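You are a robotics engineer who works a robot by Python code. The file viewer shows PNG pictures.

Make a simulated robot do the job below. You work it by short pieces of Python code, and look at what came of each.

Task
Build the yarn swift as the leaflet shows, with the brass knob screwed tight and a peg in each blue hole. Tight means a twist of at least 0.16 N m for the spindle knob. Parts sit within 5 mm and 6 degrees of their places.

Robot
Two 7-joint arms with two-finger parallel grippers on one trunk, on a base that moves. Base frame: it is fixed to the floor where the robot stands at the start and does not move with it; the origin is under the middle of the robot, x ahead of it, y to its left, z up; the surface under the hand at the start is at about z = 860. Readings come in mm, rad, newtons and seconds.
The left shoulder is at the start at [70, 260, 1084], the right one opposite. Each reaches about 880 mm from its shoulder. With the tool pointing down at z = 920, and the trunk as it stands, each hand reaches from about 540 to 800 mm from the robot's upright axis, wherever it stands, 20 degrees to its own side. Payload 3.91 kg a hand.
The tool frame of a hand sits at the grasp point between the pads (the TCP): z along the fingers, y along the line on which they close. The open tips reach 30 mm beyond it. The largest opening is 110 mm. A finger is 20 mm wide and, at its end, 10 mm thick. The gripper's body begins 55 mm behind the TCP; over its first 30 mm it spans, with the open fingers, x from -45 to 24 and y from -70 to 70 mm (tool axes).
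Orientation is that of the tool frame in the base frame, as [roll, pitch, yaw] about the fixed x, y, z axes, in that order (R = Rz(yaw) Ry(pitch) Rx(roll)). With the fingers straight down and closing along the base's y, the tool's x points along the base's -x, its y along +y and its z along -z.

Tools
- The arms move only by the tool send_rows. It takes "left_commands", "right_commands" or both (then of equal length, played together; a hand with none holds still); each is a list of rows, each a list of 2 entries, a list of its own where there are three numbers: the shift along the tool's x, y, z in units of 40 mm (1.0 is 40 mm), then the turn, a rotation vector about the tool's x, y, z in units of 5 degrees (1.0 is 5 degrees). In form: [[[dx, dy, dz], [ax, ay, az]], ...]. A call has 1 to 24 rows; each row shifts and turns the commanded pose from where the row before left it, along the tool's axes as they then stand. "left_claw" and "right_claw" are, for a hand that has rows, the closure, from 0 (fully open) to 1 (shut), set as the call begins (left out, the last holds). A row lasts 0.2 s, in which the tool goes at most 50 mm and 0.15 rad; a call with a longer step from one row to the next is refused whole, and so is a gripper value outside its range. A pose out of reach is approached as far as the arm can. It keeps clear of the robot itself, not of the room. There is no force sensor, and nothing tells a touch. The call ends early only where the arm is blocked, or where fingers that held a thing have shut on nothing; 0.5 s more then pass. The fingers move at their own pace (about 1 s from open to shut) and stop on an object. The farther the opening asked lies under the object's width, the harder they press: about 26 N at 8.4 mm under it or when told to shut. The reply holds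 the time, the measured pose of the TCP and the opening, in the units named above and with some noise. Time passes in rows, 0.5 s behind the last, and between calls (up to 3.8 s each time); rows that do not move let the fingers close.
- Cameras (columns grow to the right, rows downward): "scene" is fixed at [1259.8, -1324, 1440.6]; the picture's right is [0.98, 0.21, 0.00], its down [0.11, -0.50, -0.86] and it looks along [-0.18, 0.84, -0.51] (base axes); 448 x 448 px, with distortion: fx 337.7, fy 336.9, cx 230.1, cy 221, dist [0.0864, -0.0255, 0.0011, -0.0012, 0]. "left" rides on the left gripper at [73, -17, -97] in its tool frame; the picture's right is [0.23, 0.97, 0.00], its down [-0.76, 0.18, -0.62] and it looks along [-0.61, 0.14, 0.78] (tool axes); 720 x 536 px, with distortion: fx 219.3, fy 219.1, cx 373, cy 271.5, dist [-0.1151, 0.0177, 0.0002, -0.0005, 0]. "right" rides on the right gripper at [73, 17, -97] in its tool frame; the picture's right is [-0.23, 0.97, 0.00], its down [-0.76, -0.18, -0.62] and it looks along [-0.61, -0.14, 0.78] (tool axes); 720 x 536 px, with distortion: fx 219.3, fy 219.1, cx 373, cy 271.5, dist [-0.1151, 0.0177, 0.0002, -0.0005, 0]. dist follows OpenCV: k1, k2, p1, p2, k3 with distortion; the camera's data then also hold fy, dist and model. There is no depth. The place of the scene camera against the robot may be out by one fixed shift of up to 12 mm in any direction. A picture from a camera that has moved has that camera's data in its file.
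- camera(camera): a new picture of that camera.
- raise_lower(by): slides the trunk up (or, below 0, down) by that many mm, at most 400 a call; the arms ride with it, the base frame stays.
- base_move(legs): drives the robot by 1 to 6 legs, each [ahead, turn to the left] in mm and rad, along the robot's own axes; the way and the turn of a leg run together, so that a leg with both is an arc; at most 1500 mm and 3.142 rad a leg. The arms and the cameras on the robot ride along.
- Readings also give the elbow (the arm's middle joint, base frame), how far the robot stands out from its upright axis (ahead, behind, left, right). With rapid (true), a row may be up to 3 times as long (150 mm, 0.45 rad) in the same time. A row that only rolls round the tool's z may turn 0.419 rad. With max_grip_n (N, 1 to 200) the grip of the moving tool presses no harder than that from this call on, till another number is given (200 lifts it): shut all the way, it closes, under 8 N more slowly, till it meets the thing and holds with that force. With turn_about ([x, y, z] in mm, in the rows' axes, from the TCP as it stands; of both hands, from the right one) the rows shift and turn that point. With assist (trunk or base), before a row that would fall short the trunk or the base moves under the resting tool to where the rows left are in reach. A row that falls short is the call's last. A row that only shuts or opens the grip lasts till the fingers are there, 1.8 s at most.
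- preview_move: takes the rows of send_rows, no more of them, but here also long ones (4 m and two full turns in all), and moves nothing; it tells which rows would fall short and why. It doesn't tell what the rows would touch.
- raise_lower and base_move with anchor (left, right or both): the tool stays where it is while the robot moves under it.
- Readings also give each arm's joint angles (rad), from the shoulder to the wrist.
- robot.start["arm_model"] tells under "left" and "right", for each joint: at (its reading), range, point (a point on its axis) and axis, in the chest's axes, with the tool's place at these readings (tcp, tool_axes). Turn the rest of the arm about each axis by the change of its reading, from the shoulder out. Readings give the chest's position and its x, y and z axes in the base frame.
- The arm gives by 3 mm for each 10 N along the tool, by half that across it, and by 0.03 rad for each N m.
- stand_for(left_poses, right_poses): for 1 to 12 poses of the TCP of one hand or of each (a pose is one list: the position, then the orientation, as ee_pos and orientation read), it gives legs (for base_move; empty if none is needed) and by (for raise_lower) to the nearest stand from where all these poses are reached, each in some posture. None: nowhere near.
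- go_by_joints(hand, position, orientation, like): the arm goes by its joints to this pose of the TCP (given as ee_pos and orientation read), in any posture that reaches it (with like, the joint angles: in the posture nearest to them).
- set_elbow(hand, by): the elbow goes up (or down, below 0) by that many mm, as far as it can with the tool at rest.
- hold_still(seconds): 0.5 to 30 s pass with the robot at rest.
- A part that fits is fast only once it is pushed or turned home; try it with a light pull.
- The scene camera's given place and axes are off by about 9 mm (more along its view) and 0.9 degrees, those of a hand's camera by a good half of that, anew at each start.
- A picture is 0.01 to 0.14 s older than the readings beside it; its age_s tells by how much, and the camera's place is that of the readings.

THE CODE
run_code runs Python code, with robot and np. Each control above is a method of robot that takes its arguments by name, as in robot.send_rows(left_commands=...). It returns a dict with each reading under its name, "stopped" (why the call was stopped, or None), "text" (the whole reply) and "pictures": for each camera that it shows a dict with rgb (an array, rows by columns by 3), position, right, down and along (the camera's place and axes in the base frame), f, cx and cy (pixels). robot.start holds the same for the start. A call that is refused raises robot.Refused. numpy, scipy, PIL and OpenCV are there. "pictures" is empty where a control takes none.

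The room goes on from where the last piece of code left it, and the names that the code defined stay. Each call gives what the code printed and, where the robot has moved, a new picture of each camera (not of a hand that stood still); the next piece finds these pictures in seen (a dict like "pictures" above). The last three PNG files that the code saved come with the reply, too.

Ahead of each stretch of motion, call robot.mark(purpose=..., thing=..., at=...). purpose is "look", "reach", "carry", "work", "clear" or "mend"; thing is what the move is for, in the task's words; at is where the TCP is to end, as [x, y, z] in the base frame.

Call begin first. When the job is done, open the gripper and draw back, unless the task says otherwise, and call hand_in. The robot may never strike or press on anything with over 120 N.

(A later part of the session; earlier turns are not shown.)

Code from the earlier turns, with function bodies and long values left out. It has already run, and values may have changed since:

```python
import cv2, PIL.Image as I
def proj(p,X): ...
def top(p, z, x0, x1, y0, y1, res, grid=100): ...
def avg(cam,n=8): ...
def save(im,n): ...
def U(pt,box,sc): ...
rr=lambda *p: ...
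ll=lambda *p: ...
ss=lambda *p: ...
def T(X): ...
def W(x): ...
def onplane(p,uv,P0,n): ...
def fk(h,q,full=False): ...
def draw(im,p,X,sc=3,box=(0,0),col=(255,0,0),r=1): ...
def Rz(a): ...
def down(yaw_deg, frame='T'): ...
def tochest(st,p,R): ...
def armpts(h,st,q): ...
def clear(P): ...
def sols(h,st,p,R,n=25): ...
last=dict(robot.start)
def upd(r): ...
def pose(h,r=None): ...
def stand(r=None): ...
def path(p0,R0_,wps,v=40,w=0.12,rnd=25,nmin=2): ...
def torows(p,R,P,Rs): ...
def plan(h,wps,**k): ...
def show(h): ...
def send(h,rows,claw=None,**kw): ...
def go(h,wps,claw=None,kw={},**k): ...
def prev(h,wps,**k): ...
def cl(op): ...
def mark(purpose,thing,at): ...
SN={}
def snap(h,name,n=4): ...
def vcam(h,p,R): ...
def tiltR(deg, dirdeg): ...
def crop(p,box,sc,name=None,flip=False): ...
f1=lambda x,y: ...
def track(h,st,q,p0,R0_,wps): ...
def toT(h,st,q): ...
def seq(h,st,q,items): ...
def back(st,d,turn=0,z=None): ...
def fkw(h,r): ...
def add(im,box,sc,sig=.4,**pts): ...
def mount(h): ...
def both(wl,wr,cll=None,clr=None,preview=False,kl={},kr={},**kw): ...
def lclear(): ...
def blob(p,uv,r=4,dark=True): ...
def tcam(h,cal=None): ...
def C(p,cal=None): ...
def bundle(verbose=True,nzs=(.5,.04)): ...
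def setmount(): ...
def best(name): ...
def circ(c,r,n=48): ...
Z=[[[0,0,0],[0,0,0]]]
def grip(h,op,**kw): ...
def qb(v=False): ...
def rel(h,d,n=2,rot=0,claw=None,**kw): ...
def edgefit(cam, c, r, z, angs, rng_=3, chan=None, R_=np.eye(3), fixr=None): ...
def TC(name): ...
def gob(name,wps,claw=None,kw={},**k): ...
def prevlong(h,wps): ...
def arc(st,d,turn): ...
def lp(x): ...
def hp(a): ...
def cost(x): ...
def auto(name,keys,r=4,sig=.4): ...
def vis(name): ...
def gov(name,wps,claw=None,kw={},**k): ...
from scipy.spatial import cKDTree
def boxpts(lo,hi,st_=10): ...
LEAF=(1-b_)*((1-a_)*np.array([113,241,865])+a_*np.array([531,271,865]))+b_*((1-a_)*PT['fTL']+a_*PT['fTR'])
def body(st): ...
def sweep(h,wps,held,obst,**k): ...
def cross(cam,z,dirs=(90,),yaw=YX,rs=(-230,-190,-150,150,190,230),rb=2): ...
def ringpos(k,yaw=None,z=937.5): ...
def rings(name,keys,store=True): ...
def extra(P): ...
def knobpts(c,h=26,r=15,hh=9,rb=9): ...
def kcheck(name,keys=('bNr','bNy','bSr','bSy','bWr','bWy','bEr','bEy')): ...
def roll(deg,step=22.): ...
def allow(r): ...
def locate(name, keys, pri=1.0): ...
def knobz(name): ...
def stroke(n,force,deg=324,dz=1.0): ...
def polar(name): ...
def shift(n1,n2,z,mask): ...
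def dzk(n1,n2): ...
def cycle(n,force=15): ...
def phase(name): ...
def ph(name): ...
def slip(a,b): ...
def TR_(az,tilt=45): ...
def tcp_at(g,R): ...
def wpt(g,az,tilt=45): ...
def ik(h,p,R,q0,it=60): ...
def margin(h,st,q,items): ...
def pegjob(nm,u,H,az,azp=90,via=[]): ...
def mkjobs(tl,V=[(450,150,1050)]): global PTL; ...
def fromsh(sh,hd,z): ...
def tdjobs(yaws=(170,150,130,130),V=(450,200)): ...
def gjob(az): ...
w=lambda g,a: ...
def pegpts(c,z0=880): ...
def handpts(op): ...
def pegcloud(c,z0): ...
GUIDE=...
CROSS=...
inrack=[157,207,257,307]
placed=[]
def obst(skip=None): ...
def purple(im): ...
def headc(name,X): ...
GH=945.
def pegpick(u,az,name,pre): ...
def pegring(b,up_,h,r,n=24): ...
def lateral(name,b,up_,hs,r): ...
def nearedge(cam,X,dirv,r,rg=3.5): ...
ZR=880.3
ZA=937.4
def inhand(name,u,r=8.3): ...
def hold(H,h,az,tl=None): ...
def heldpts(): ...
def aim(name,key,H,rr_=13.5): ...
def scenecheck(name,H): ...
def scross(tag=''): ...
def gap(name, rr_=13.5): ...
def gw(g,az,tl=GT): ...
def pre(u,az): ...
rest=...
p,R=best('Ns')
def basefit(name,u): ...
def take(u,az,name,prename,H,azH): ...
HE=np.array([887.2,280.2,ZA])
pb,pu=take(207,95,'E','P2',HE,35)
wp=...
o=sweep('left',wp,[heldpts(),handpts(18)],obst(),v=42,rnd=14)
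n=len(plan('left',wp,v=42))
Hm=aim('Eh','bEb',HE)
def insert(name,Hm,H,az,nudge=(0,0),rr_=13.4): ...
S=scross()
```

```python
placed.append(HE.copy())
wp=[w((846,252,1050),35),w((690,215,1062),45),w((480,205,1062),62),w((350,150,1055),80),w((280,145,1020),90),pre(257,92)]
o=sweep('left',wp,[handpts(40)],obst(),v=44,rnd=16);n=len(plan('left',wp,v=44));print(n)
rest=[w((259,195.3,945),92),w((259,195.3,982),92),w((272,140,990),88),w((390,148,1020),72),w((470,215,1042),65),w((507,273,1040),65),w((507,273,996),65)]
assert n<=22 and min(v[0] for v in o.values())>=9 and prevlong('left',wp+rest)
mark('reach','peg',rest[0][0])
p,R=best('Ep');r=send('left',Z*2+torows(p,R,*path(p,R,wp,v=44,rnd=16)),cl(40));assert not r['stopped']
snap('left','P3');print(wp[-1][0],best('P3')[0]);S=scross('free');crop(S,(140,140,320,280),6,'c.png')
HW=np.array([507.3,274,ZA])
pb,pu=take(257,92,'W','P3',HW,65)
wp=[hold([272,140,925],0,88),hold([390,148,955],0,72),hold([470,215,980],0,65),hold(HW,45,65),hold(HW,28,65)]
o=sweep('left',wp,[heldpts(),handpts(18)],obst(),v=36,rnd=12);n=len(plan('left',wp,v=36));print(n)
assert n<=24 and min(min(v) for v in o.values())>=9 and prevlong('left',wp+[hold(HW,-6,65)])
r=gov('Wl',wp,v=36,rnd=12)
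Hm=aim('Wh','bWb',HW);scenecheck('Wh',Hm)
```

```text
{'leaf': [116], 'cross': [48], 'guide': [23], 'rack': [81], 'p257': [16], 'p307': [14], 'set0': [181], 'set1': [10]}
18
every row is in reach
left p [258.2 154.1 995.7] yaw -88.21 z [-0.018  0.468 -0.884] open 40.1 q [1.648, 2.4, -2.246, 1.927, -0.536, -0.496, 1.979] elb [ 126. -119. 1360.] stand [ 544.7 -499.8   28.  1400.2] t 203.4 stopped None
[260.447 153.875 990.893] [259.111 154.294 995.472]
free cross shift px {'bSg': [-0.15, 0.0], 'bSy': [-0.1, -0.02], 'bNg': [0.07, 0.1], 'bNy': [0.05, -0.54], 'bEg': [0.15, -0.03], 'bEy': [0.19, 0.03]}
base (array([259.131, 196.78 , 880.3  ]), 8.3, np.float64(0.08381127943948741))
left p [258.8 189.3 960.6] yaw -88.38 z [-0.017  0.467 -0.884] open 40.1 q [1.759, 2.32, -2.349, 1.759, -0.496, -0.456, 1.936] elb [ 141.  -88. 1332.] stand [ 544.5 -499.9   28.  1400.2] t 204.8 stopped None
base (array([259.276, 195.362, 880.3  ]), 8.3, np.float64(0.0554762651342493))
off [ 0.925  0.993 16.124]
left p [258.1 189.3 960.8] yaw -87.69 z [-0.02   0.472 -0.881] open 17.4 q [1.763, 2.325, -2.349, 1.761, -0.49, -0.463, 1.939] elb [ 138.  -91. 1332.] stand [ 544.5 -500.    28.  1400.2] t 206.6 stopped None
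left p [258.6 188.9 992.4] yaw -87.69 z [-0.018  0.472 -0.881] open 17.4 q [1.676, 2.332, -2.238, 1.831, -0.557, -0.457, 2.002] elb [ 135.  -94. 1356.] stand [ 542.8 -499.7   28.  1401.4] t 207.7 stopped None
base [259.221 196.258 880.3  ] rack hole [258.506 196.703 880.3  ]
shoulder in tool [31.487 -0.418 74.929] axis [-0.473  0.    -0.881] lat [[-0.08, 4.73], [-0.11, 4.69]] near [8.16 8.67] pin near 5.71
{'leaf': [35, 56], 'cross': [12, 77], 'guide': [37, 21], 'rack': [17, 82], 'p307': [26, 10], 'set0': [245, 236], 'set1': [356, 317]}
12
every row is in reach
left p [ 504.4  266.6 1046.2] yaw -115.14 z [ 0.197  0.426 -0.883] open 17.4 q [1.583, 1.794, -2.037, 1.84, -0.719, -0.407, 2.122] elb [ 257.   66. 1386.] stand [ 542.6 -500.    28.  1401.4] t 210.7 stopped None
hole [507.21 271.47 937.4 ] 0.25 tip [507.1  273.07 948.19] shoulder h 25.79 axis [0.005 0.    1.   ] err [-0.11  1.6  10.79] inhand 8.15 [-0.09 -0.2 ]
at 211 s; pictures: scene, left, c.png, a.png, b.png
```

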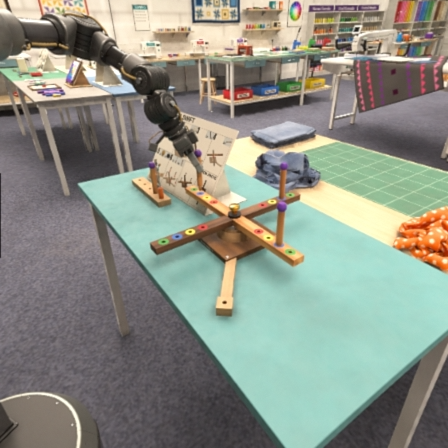

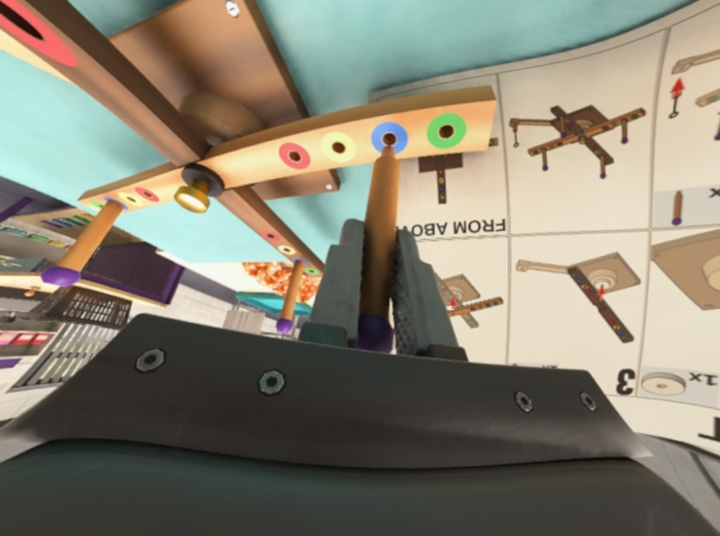

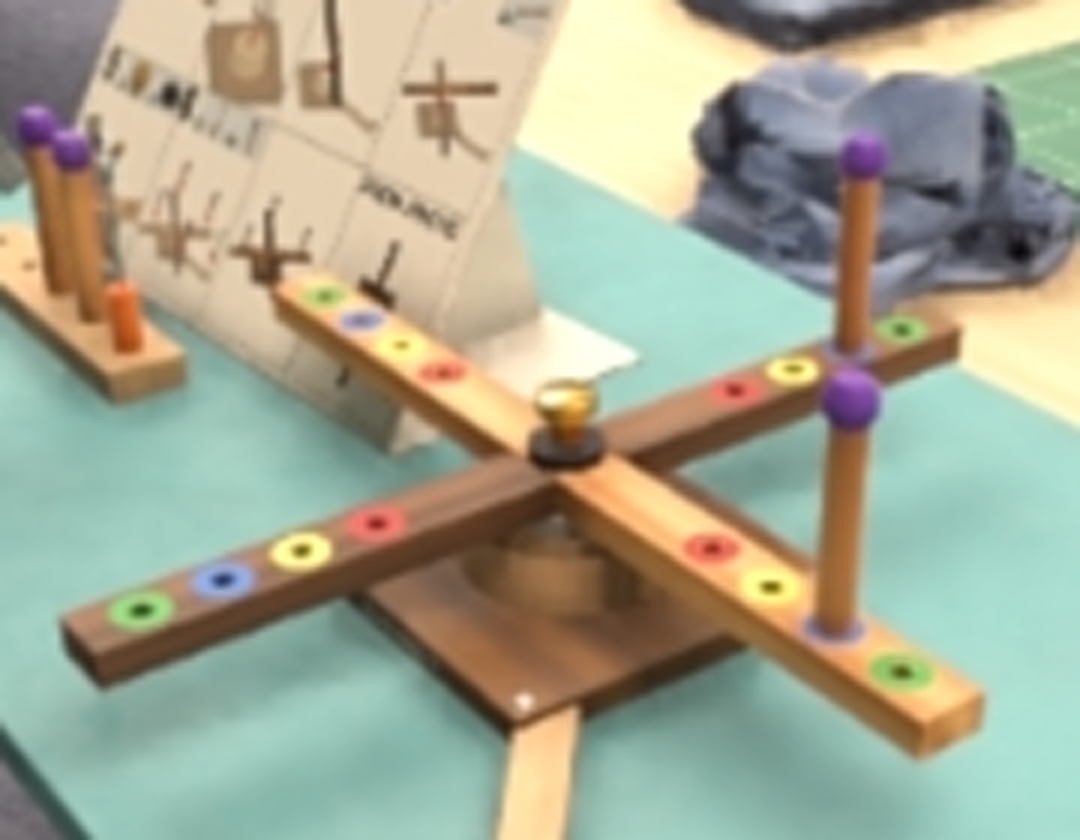

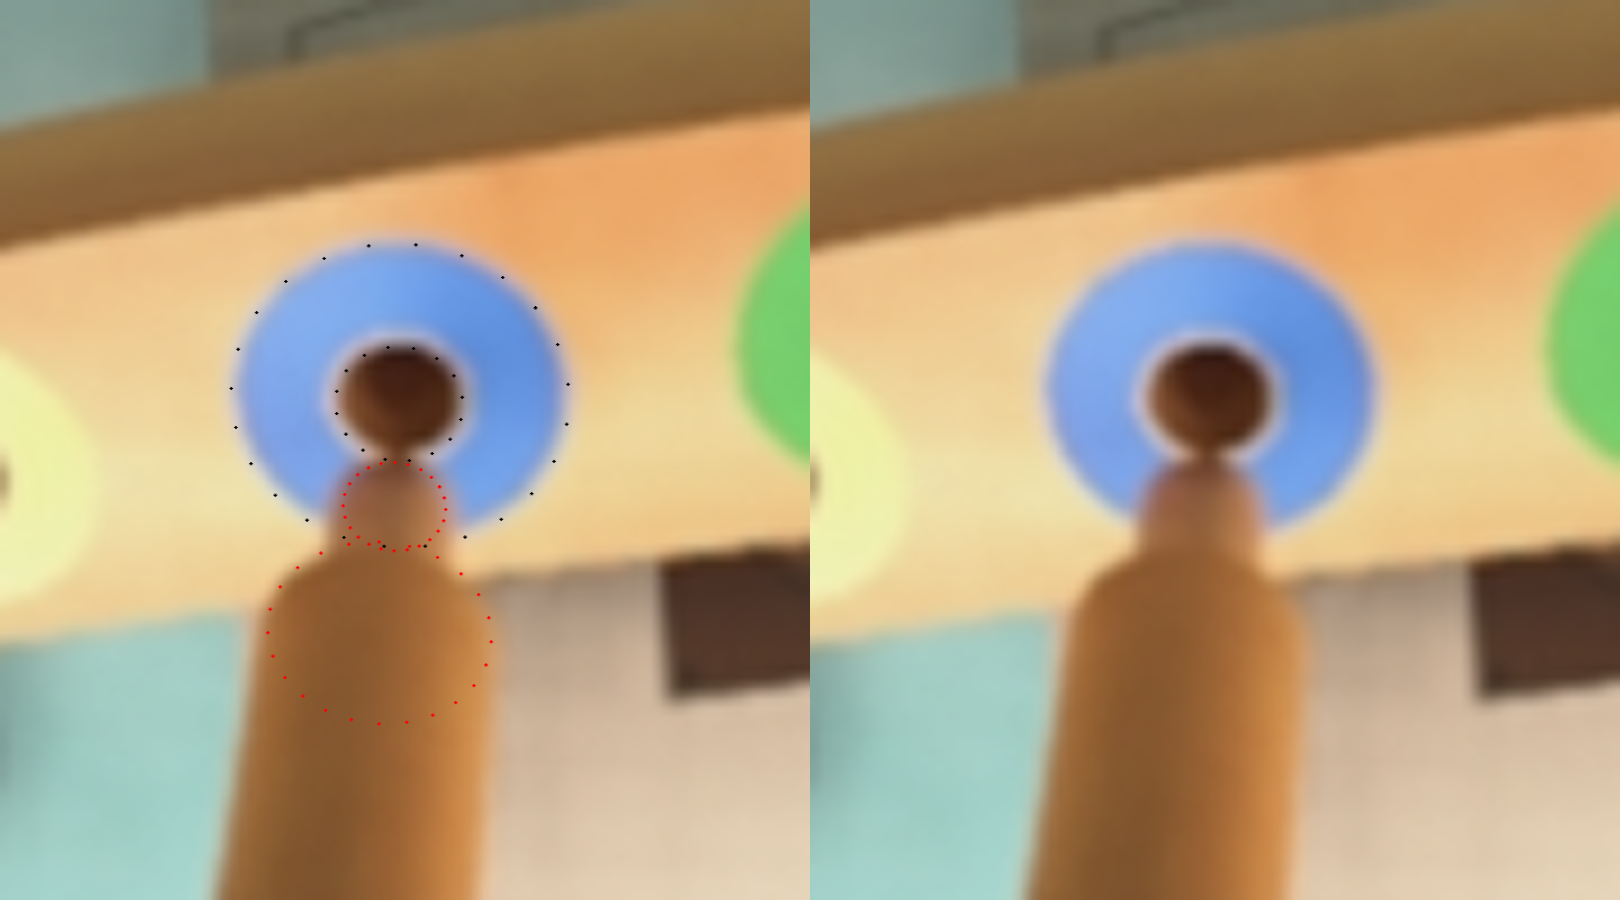

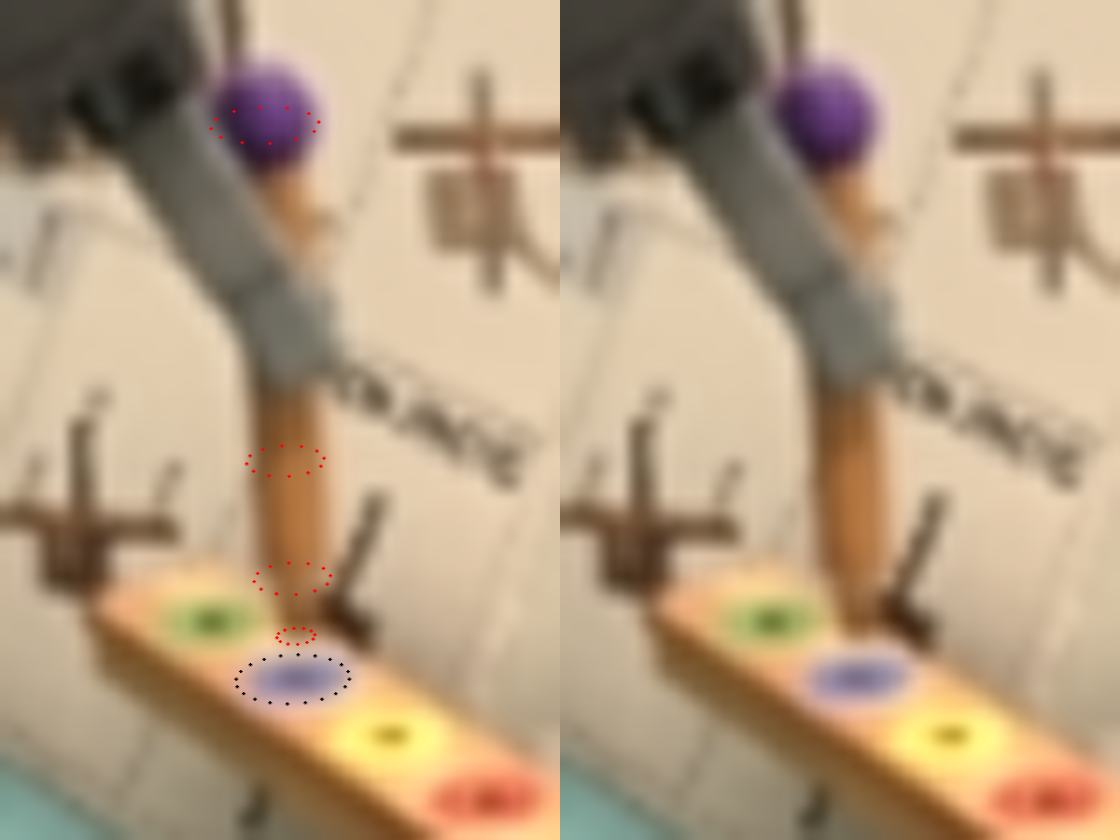

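```python
c=C('Wh');a=np.degrees(np.arctan2(*(c['position'][:2]-HW[:2])[::-1]));e=edgefit(c,Hm,13.3,ZA,a+np.r_[-140:141:10],2);print(e);Hm=e[0]
print(insert('W',Hm,HW,65,(0,0),13.2));S=scross()
```

```text
(array([507.078, 271.066, 937.4  ]), np.float64(13.076150561184793), np.float64(0.059637679321181025))
left p [ 504.1  265.1 1029.6] yaw -114.96 z [ 0.205  0.423 -0.883] open 17.4 q [1.564, 1.778, -2.091, 1.822, -0.637, -0.4, 2.115] elb [ 260.   70. 1385.] stand [ 542.8 -499.9   28.  1401.4] t 211.9 stopped None
hole [507.48 268.57 937.4 ] 0.15 tip [508.8  270.01 933.15] shoulder h 10.75 axis [-0.004  0.004  1.   ] err [ 1.32  1.45 -4.25] inhand 10.09 [ 0.11 -0.2 ]
Wi gap 13.75 shoulder z 948.8 edge 9.14
NOT SURE
False
 cross shift px {'bSg': [-0.13, 0.0], 'bSy': [-0.1, -0.04], 'bNg': [0.04, 0.1], 'bNy': [-0.0, -0.58], 'bEg': [0.21, -2.17], 'bEy': [0.07, -1.54]}
at 212 s; pictures: scene, left, a.png
```

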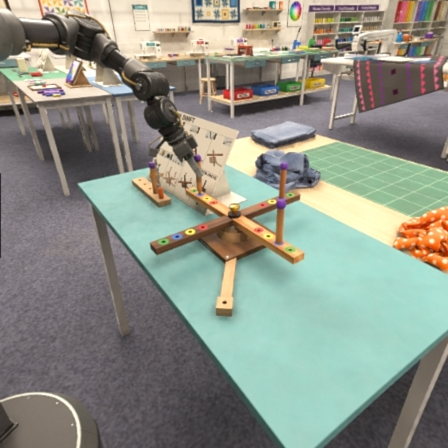

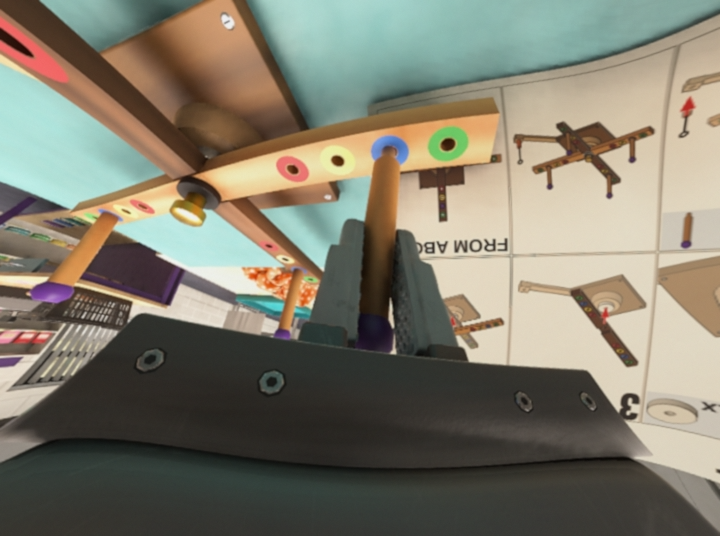

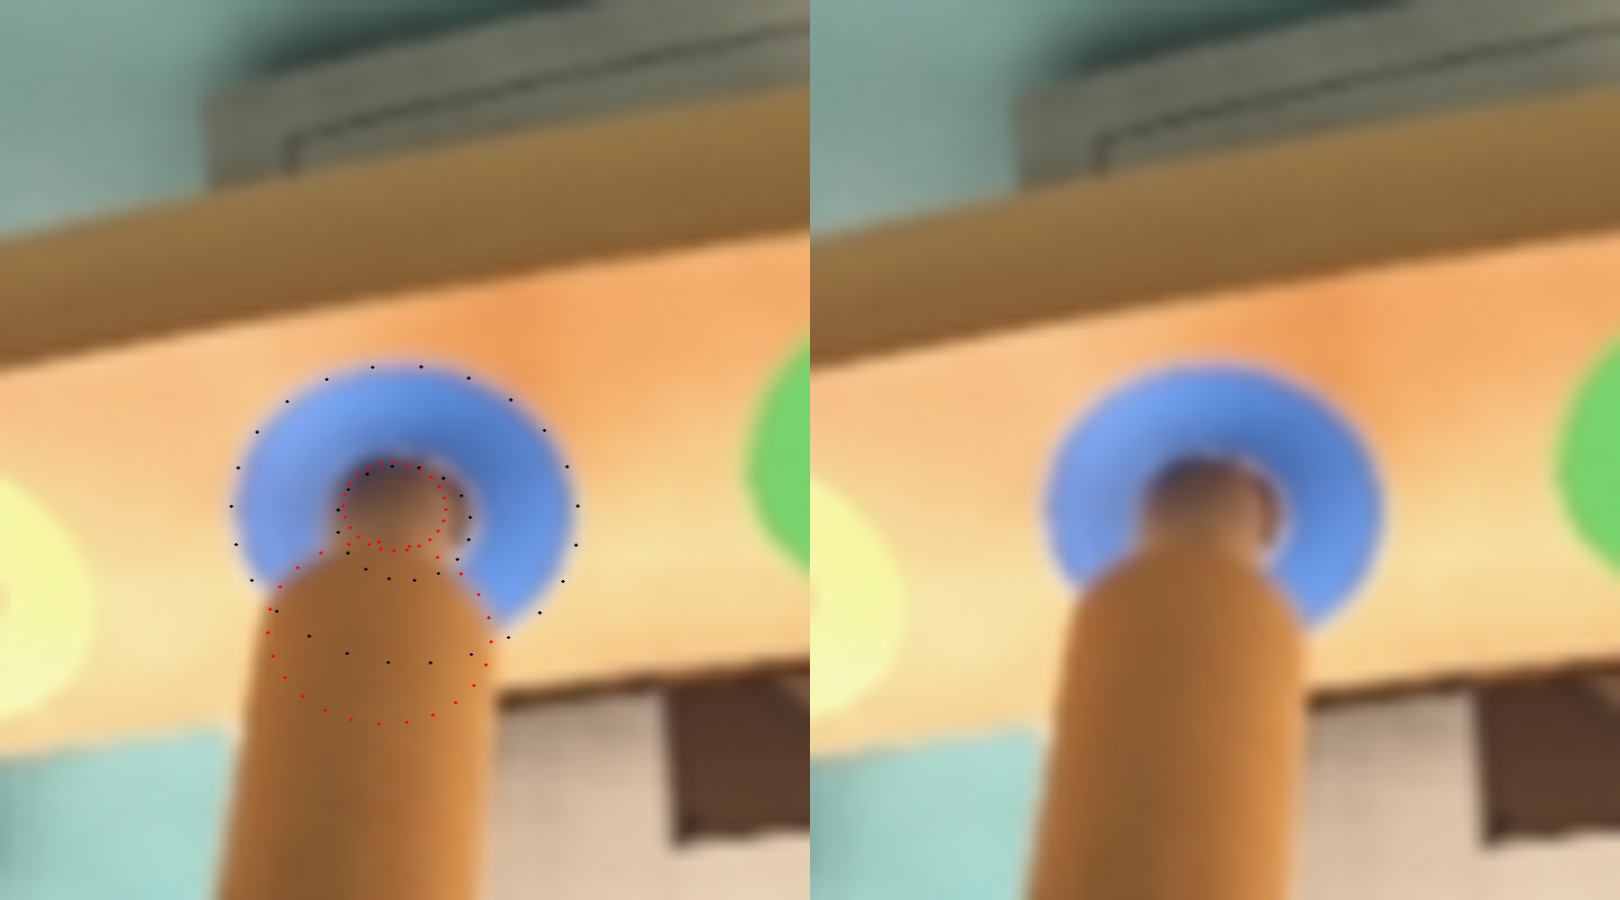

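```python
import inspect
print(HW, pb, pu, placed, inrack)
Hm=aim('Wj','',HW,13.2); gap('Wj',13.2)
print([k for k in SN][-14:])
for k in ['Wh','Wi','Wj']:
    if k in SN: print(k, vis(k)[0], best(k)[0], pose('left',SN[k]['read'])[0])
bx=(330,80,450,200);save(np.hstack([crop(SN[k],bx,6) for k in ['Wh','Wj']]),'b.png')
```

```text
[507.3 274.  937.4] [31.487 -0.418 74.929] [-0.473  0.    -0.881] [array([693.5, 467. , 937.4]), array([887.2, 280.2, 937.4])] [307]
hole [508.26 276.36 937.4 ] 1.42 tip [508.8  270.01 933.15] shoulder h 10.75 axis [-0.004  0.004  1.   ] err [ 0.54 -6.35 -4.25] inhand 10.69 [ 0.11 -0.2 ]
Wj gap 13.75 shoulder z 948.8 edge 8.75
['P2', 'Eo', 'Eg', 'El', 'Eh', 'Ei', 'Ep', 'P3', 'Wo', 'Wg', 'Wl', 'Wh', 'Wi', 'Wj']
Wh [ 503.954  266.276 1044.116] [ 504.076  266.466 1045.421] [ 504.387  266.551 1046.2  ]
Wi [ 504.801  263.602 1029.071] [ 504.239  264.442 1029.75 ] [ 504.113  265.076 1029.6  ]
Wj [ 504.801  263.602 1029.071] [ 504.239  264.442 1029.75 ] [ 504.113  265.076 1029.6  ]
at 212 s; pictures: a.png, b.png
```

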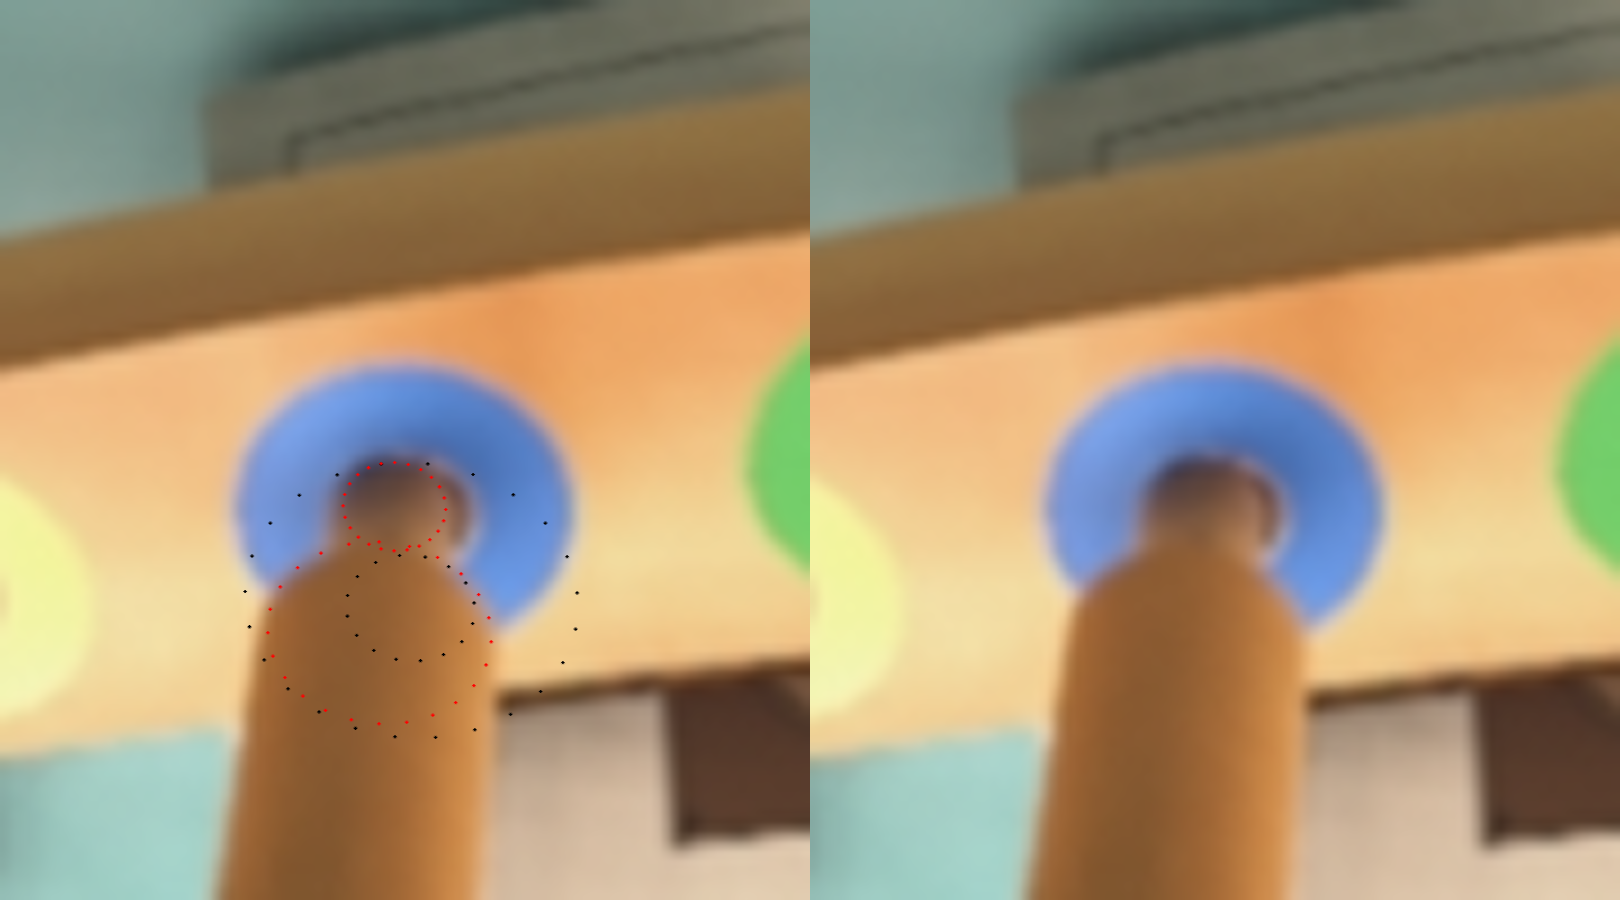

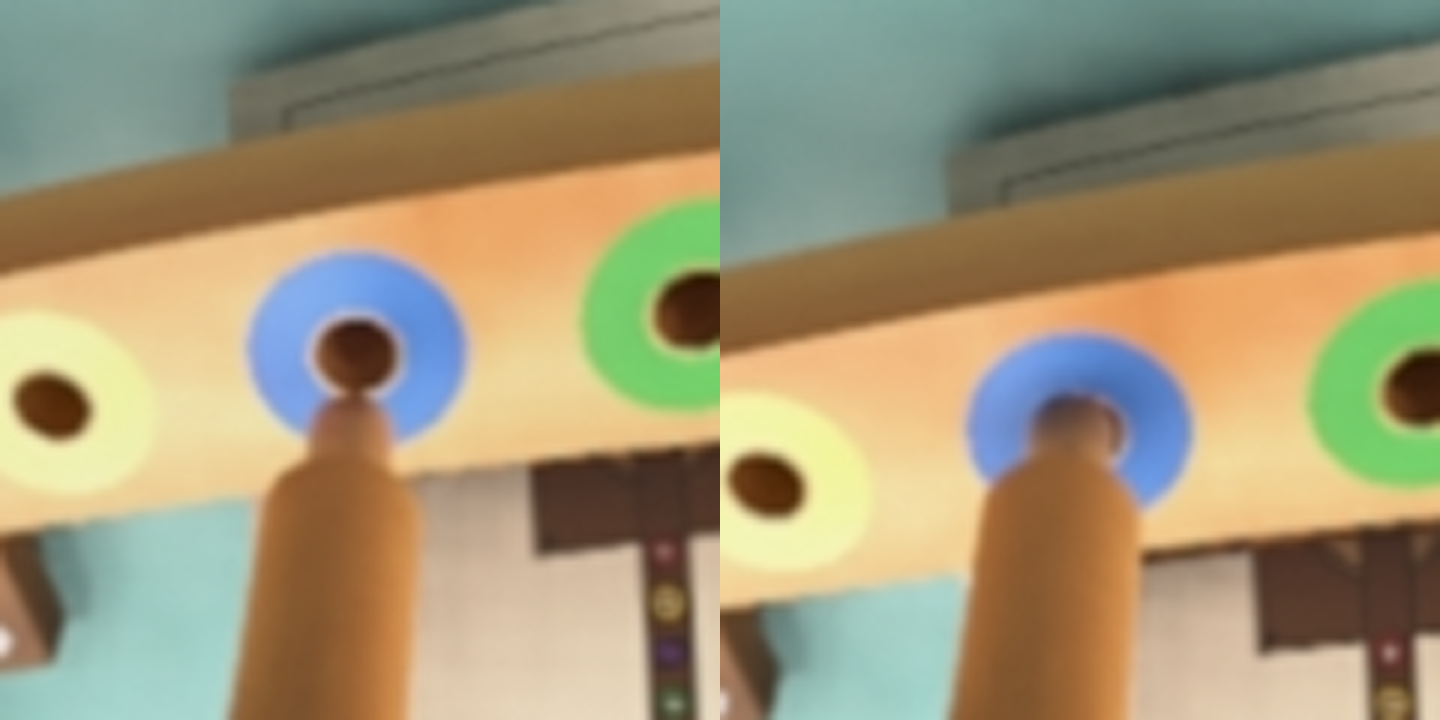

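```python
mark('mend','peg',hold(HW,0,65)[0])
p,R=pose('left');d=R[:,1]*1.1;print(d)
r=send('left',torows(p,R,[p+[0,0,3.5],p+[d[0]*.5,d[1]*.5,5],p+[d[0],d[1],5]],[R]*3))
Hm=aim('Wk','',np.r_[507.5,271.5,937.4],13.2); gap('Wk',13.2)
print(vis('Wk')[0],best('Wk')[0])
```

```text
[-0.996  0.468 -0.007]
left p [ 501.8  266.  1033.5] yaw -114.91 z [ 0.203  0.423 -0.883] open 17.4 q [1.566, 1.789, -2.072, 1.827, -0.658, -0.396, 2.114] elb [ 257.   69. 1389.] stand [ 542.8 -499.9   28.  1401.4] t 212.6 stopped None
hole [508.48 273.29 937.4 ] 0.03 tip [506.44 272.3  938.26] shoulder h 15.86 axis [-0.003  0.005  1.   ] err [-2.04 -0.99  0.86] inhand 10.01 [ 0.13 -0.47]
Wk gap 13.5 shoulder z 953.4 edge 8.55
[ 502.514  266.03  1034.191] [ 502.033  265.901 1034.353]
at 213 s; pictures: scene, left, a.png
```

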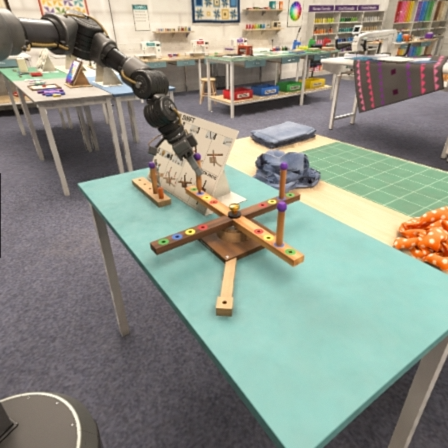

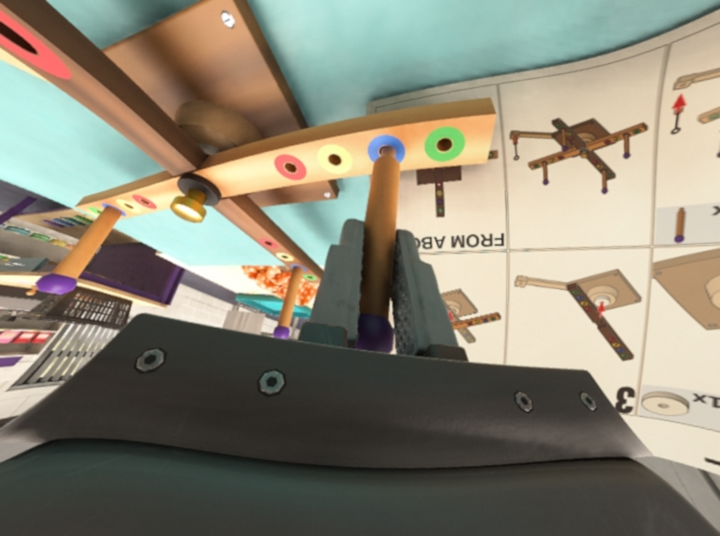

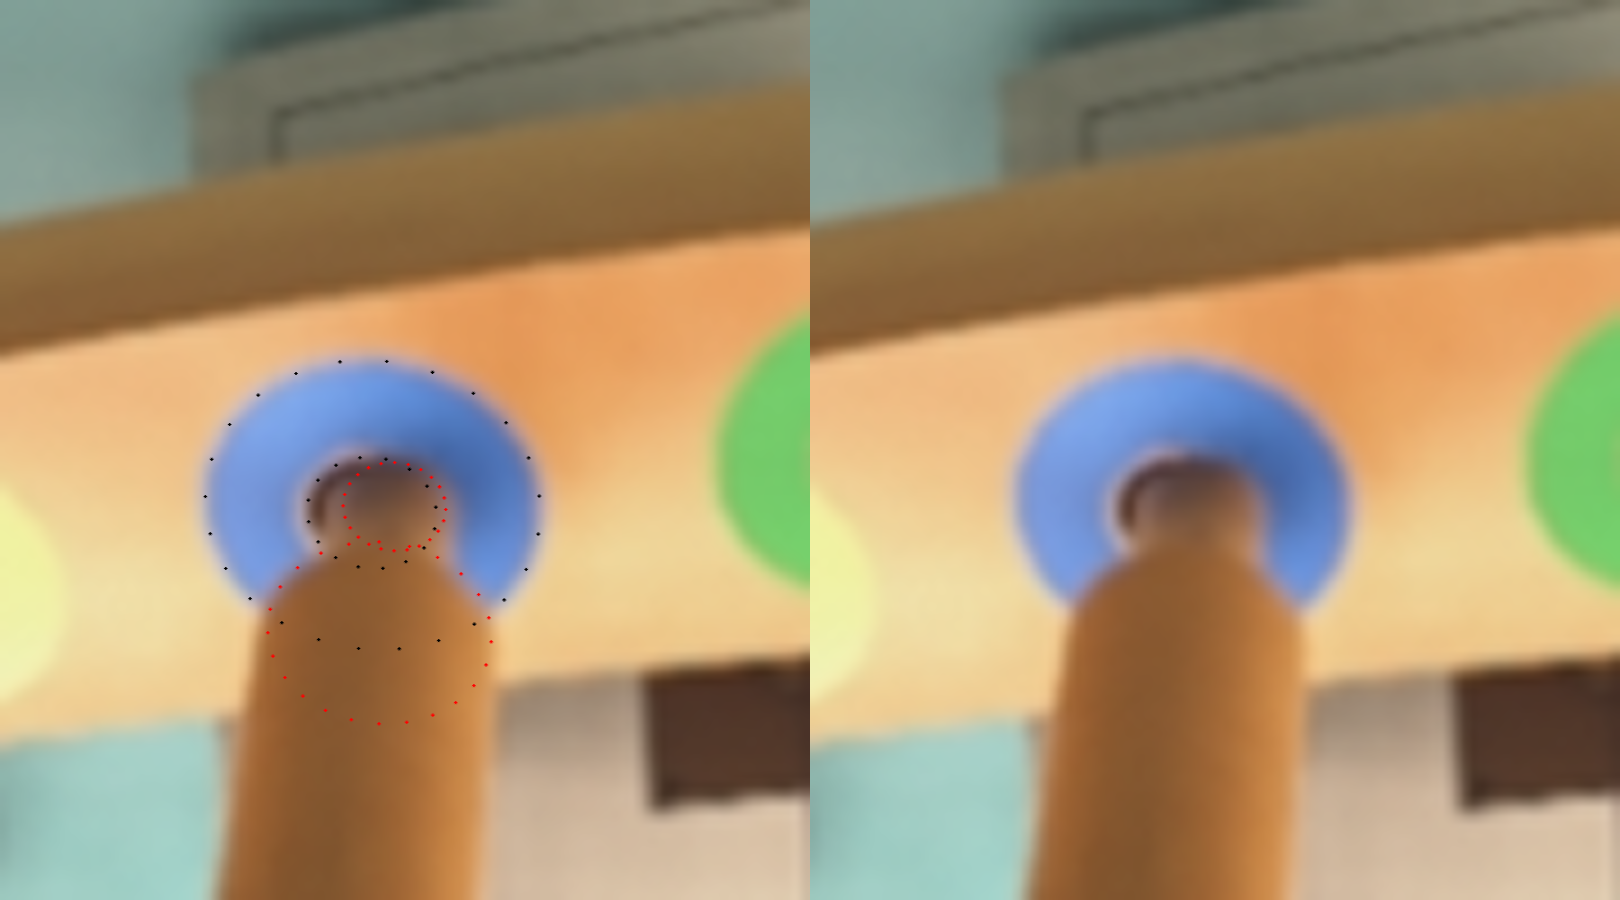

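```python
from scipy.optimize import minimize
def ringrel(name,h,rr_=13.2):
    tc=TC(name);y=np.array([0,1.,0]);x=np.cross(y,pu);x*=np.sign(x[0]);im=tc['rgb'].astype(np.float32);bl=im[...,2]-im[...,0]
    a=np.radians(np.r_[-110:111:5])[:,None]
    def f(q):
        v=[]
        for r_ in(rr_-.8,rr_+.8):
            uv=proj(tc,pb-h*pu+q[0]*x+q[1]*y+r_*(np.cos(a)*x+np.sin(a)*y)).astype(np.float32);v.append(cv2.remap(bl,uv[None,:,0],uv[None,:,1],cv2.INTER_CUBIC).mean())
        return v[1]-v[0]
    b=min((f((i,j)),i,j) for i in np.arange(-6,6,.2) for j in np.arange(-4,4,.2))
    return np.round(b,2)
for k,hs in(('Wi',[14,15,16]),('Wk',[14,15,16,17]),('Wh',[24,25,26,27,28])):
    for h in hs: print(k,h,ringrel(k,h))
S=scross('now')
t,R=vis('Wh');print(t+R@pb-15*R@pu)
```

```text
Wi 14 [-139.28    0.      0.8 ]
Wi 15 [-138.8   -0.6    1. ]
Wi 16 [-138.02   -1.2     1.  ]
Wk 14 [-131.04   -0.4    -1.6 ]
Wk 15 [-130.55   -1.2    -1.6 ]
Wk 16 [-129.62   -1.8    -1.4 ]
Wk 17 [-128.62   -2.4    -1.2 ]
Wh 24 [-126.91    2.8    -1.  ]
Wh 25 [-127.04    2.2    -1.  ]
Wh 26 [-126.84    1.6    -0.8 ]
Wh 27 [-126.37    1.     -0.8 ]
Wh 28 [-125.49    0.6    -0.6 ]
now cross shift px {'bSg': [-0.13, 0.0], 'bSy': [-0.11, -0.02], 'bNg': [0.07, 0.1], 'bNy': [0.09, -0.15], 'bEg': [0.49, -0.14], 'bEy': [0.19, 0.01]}
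[507.099 273.067 948.187]
at 213 s; pictures: none, as the robot has not moved
```

```python
p,R=pose('left')
r=send('left',torows(p,R,[p+[1.2,.6,-.3],p+[1.6,.7,-1.2],p+[1.6,.7,-3]],[R]*3))
Hm=aim('Wm','',np.r_[508.4,273.2,937.4],13.2); gap('Wm',13.2)
print(vis('Wm')[0],best('Wm')[0])
for h in (12,13,14,15): print(h,ringrel('Wm',h))
```

```text
left p [ 503.9  265.8 1031.5] yaw -115.08 z [ 0.204  0.423 -0.883] open 17.4 q [1.56, 1.778, -2.082, 1.82, -0.644, -0.396, 2.115] elb [ 259.   71. 1384.] stand [ 542.8 -499.8   28.  1401.4] t 213.5 stopped None
hole [507.65 271.69 937.4 ] 0.03 tip [507.49 271.62 935.29] shoulder h 12.89 axis [-0.003  0.004  1.   ] err [-0.16 -0.06 -2.11] inhand 10.44 [ 0.19 -0.23]
Wm gap 12.75 shoulder z 950.7 edge 10.22
[ 503.525  265.257 1031.214] [ 503.524  265.599 1031.59 ]
12 [-142.27    0.6    -0.2 ]
13 [-140.63   -0.2    -0.2 ]
14 [-138.95   -0.8     0.  ]
15 [-137.08   -1.4     0.2 ]
at 214 s; pictures: scene, left, a.png
```

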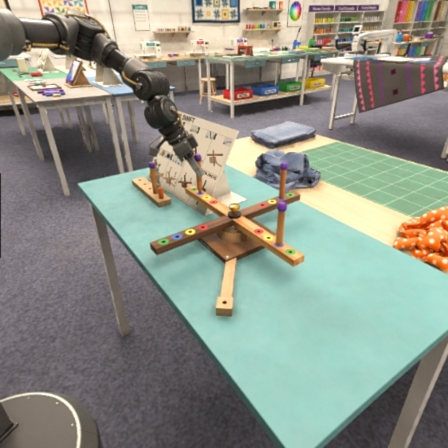

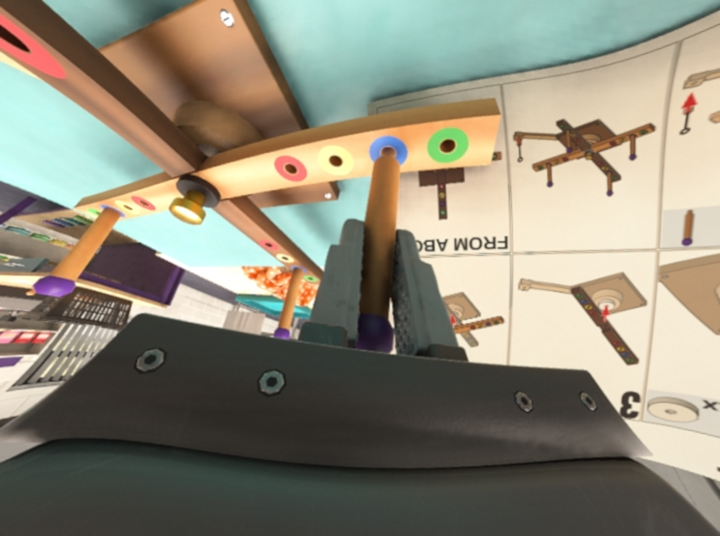

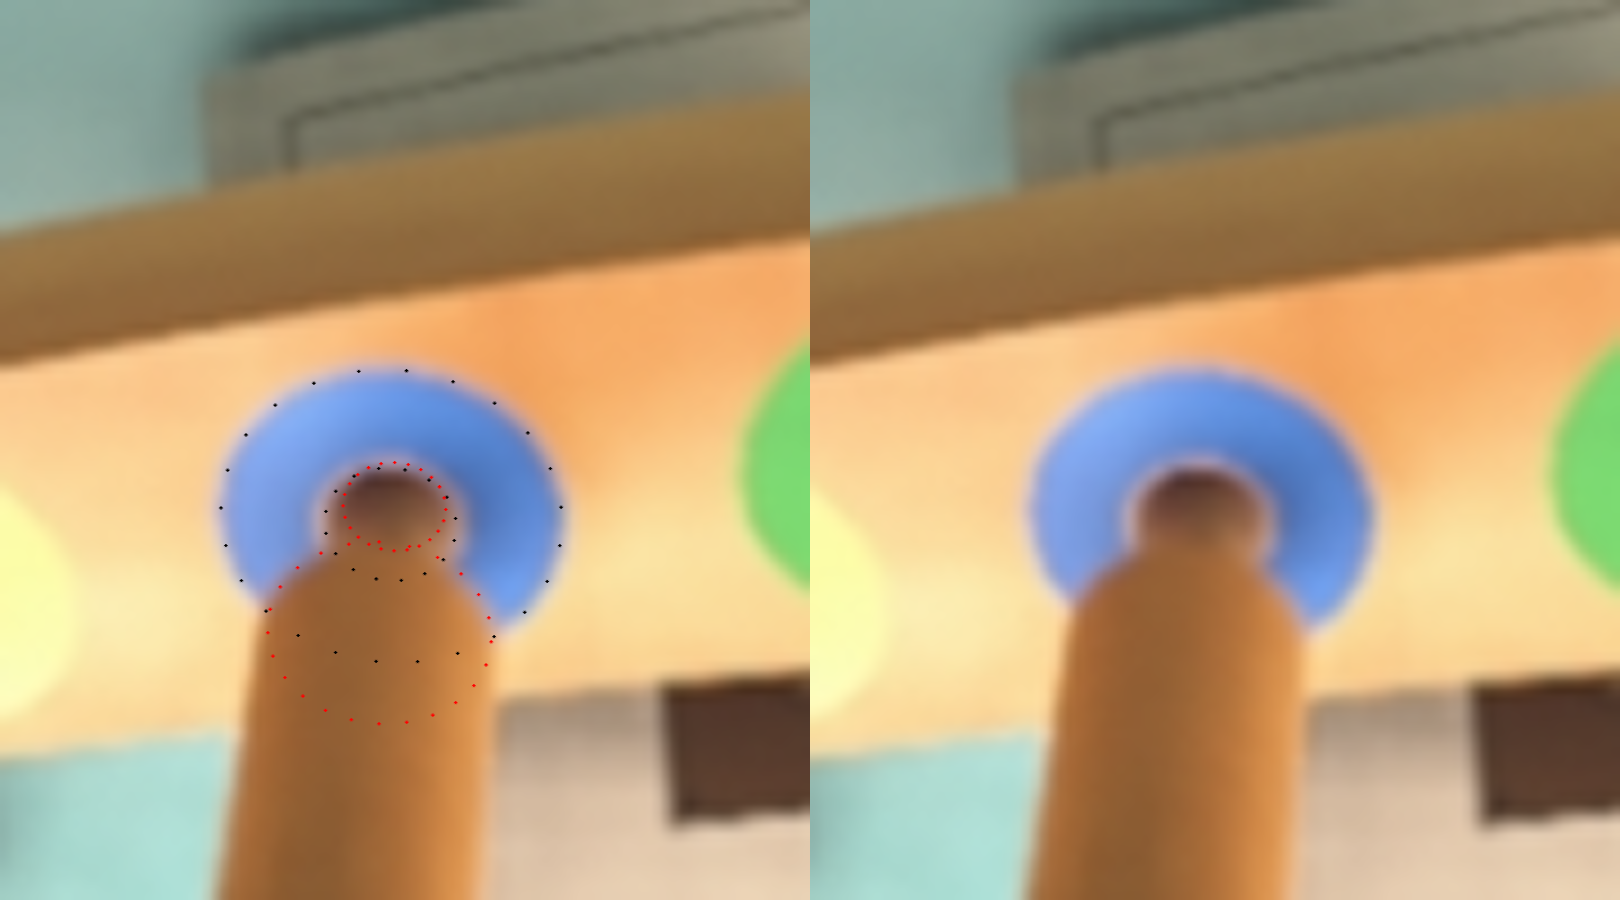

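```python
mark('work','peg',hold(Hm,0,65)[0])
r=rel('left',(-.3,.8,-16.8),5);snap('left','Wp');g=gap('Wp',13.2)
bx=(350,120,425,195);save(np.hstack([crop(SN[k],bx,8) for k in('Wm','Wp')]),'a.png')
print(vis('Wp')[0],best('Wp')[0])
```

```text
left p [ 503.2  267.8 1014.8] yaw -114.96 z [ 0.205  0.423 -0.882] open 17.4 q [1.587, 1.756, -2.171, 1.792, -0.572, -0.396, 2.105] elb [ 265.   75. 1381.] stand [ 542.9 -500.    28.  1401.1] t 215.1 stopped None
Wp gap -1.0 shoulder z 933.9 edge 7.41
[ 504.994  266.033 1013.84 ] [ 504.062  266.914 1014.784]
at 215 s; pictures: scene, left, a.png
```

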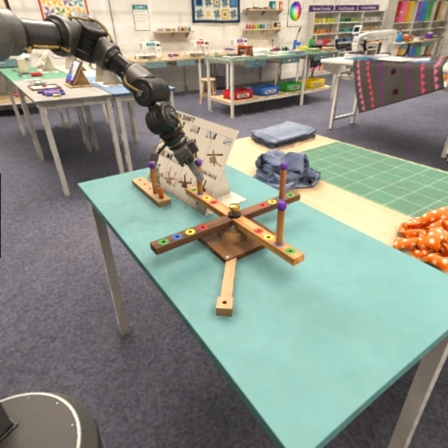

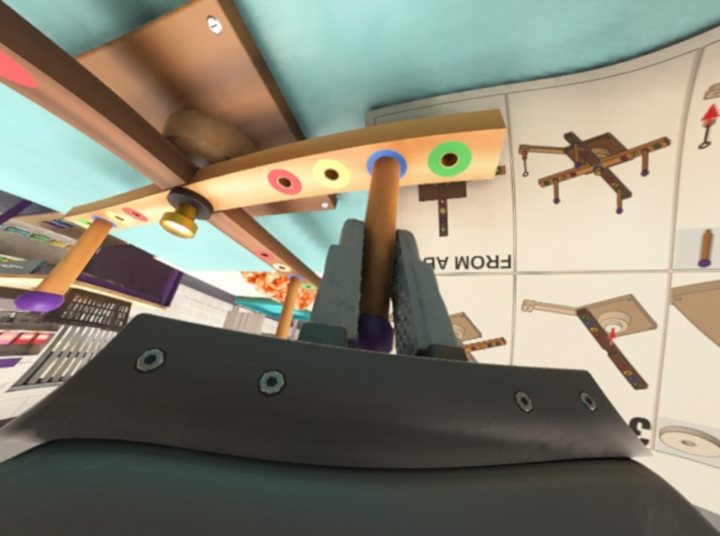

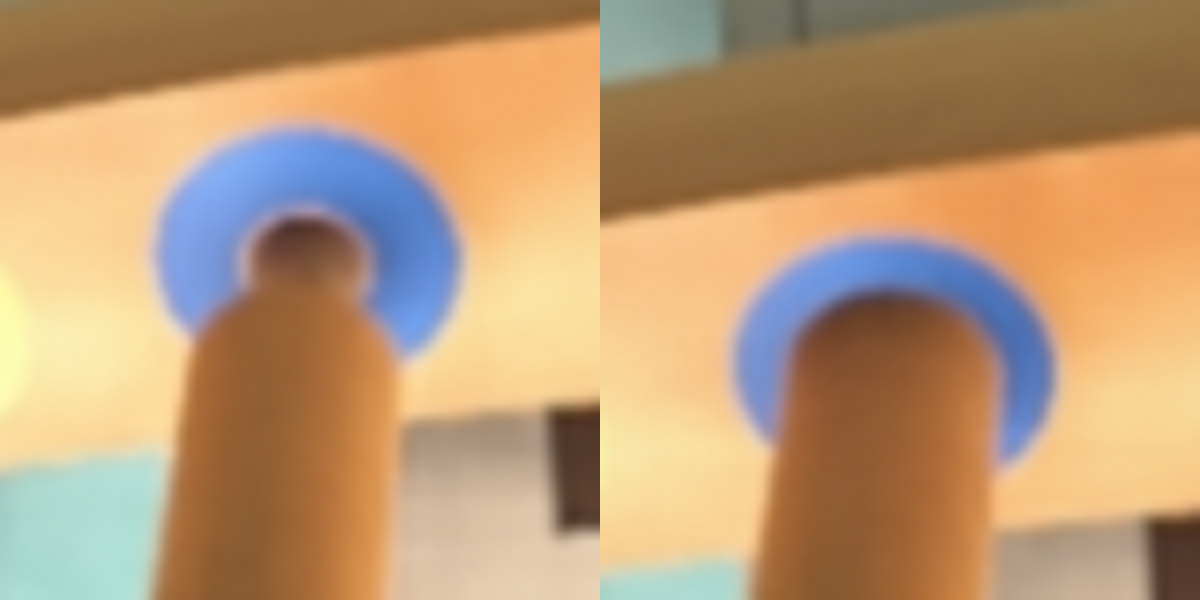

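```python
HW=np.r_[507.6,272.5,937.4];placed.append(HW)
dr=np.r_[np.cos(np.radians(65)),np.sin(np.radians(65))]
for az in (80,85,90):
    wp=[w((*(HW[:2]-50*dr),1030),65),w((420,150,1040),76),w((330,140,1020),az),pre(307,az)]
    print(az,sweep('left',wp,[handpts(40)],obst()),prevlong('left',wp+[w((309.5,195.3,GH),az)]))
```

```text
{'leaf': [37], 'cross': [47], 'guide': [22], 'rack': [80], 'p307': [14], 'set0': [238], 'set1': [316], 'set2': [9]}
every row is in reach
80 {'leaf': [37], 'cross': [47], 'guide': [22], 'rack': [80], 'p307': [14], 'set0': [238], 'set1': [316], 'set2': [9]} True
{'leaf': [37], 'cross': [46], 'guide': [22], 'rack': [80], 'p307': [15], 'set0': [238], 'set1': [316], 'set2': [9]}
every row is in reach
85 {'leaf': [37], 'cross': [46], 'guide': [22], 'rack': [80], 'p307': [15], 'set0': [238], 'set1': [316], 'set2': [9]} True
{'leaf': [37], 'cross': [46], 'guide': [23], 'rack': [81], 'p307': [16], 'set0': [238], 'set1': [316], 'set2': [9]}
every row is in reach
90 {'leaf': [37], 'cross': [46], 'guide': [23], 'rack': [81], 'p307': [16], 'set0': [238], 'set1': [316], 'set2': [9]} True
at 215 s; pictures: scene
```

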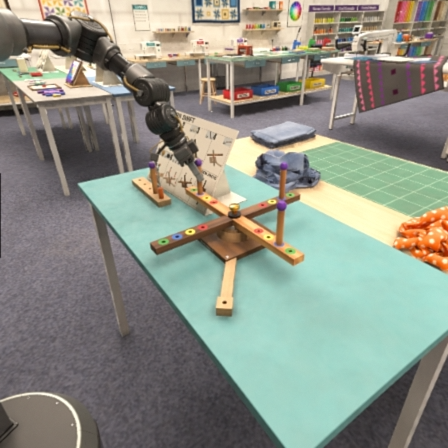

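```python
print(GUIDE.min(0),GUIDE.max(0))
def clr(wp,pts,X): 
    return round(cKDTree(X).query(pts@wp[1].T+wp[0])[0].min(),1)
for az in (60,70,75,80,85,90):
    g=w((309.5,195.3,GH),az);print(az,clr(g,handpts(40),GUIDE),clr(g,handpts(18),GUIDE),clr(g,handpts(40),LEAF),clr(g,handpts(40),CROSS))
```

```text
[344.  186.8 880. ] [ 371.   205.8 1024. ]
60 12.1 13.3 63.5 112.0
70 11.3 11.3 66.5 108.9
75 11.2 11.2 68.2 107.8
80 10.0 11.4 70.2 107.0
85 9.4 10.7 72.2 106.5
90 9.5 9.8 74.5 106.4
at 215 s; pictures: none, as the robot has not moved
```

```python
az=70
wp=[w((*(HW[:2]-50*dr),1030),65),w((410,150,1040),68),w((305,138,1015),az),pre(307,az)]
s=sweep('left',wp,[handpts(40)],obst());ok=prevlong('left',wp+[w((309.5,195.3,GH),az)])
assert ok and min(v[0] for v in s.values())>=9
mark('clear','peg',wp[0][0])
p,R=best('Wp');rows=Z*2+torows(p,R,*path(p,R,wp,v=44,rnd=16));print(len(rows))
r=send('left',rows,cl(40))
snap('left','P4');basefit('P4',307);scross('after W')
```

```text
{'leaf': [37], 'cross': [47], 'guide': [17], 'rack': [80], 'p307': [16], 'set0': [238], 'set1': [316], 'set2': [9]}
every row is in reach
11
left p [296. 157. 992.] yaw -110.38 z [ 0.162  0.441 -0.883] open 40.2 q [1.66, 2.386, -2.264, 1.908, -0.478, -0.319, 1.616] elb [ 128. -112. 1356.] stand [ 542.9 -500.3   28.  1401. ] t 218.3 stopped None
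base (array([308.784, 195.267, 880.3  ]), 8.3, np.float64(0.06014401616594789))
after W cross shift px {'bSg': [-0.13, 0.0], 'bSy': [-0.11, -0.02], 'bNg': [0.03, 0.08], 'bNy': [0.06, 0.02], 'bEg': [0.04, -0.14], 'bEy': [0.08, -0.03]}
at 218 s; pictures: scene, left
```

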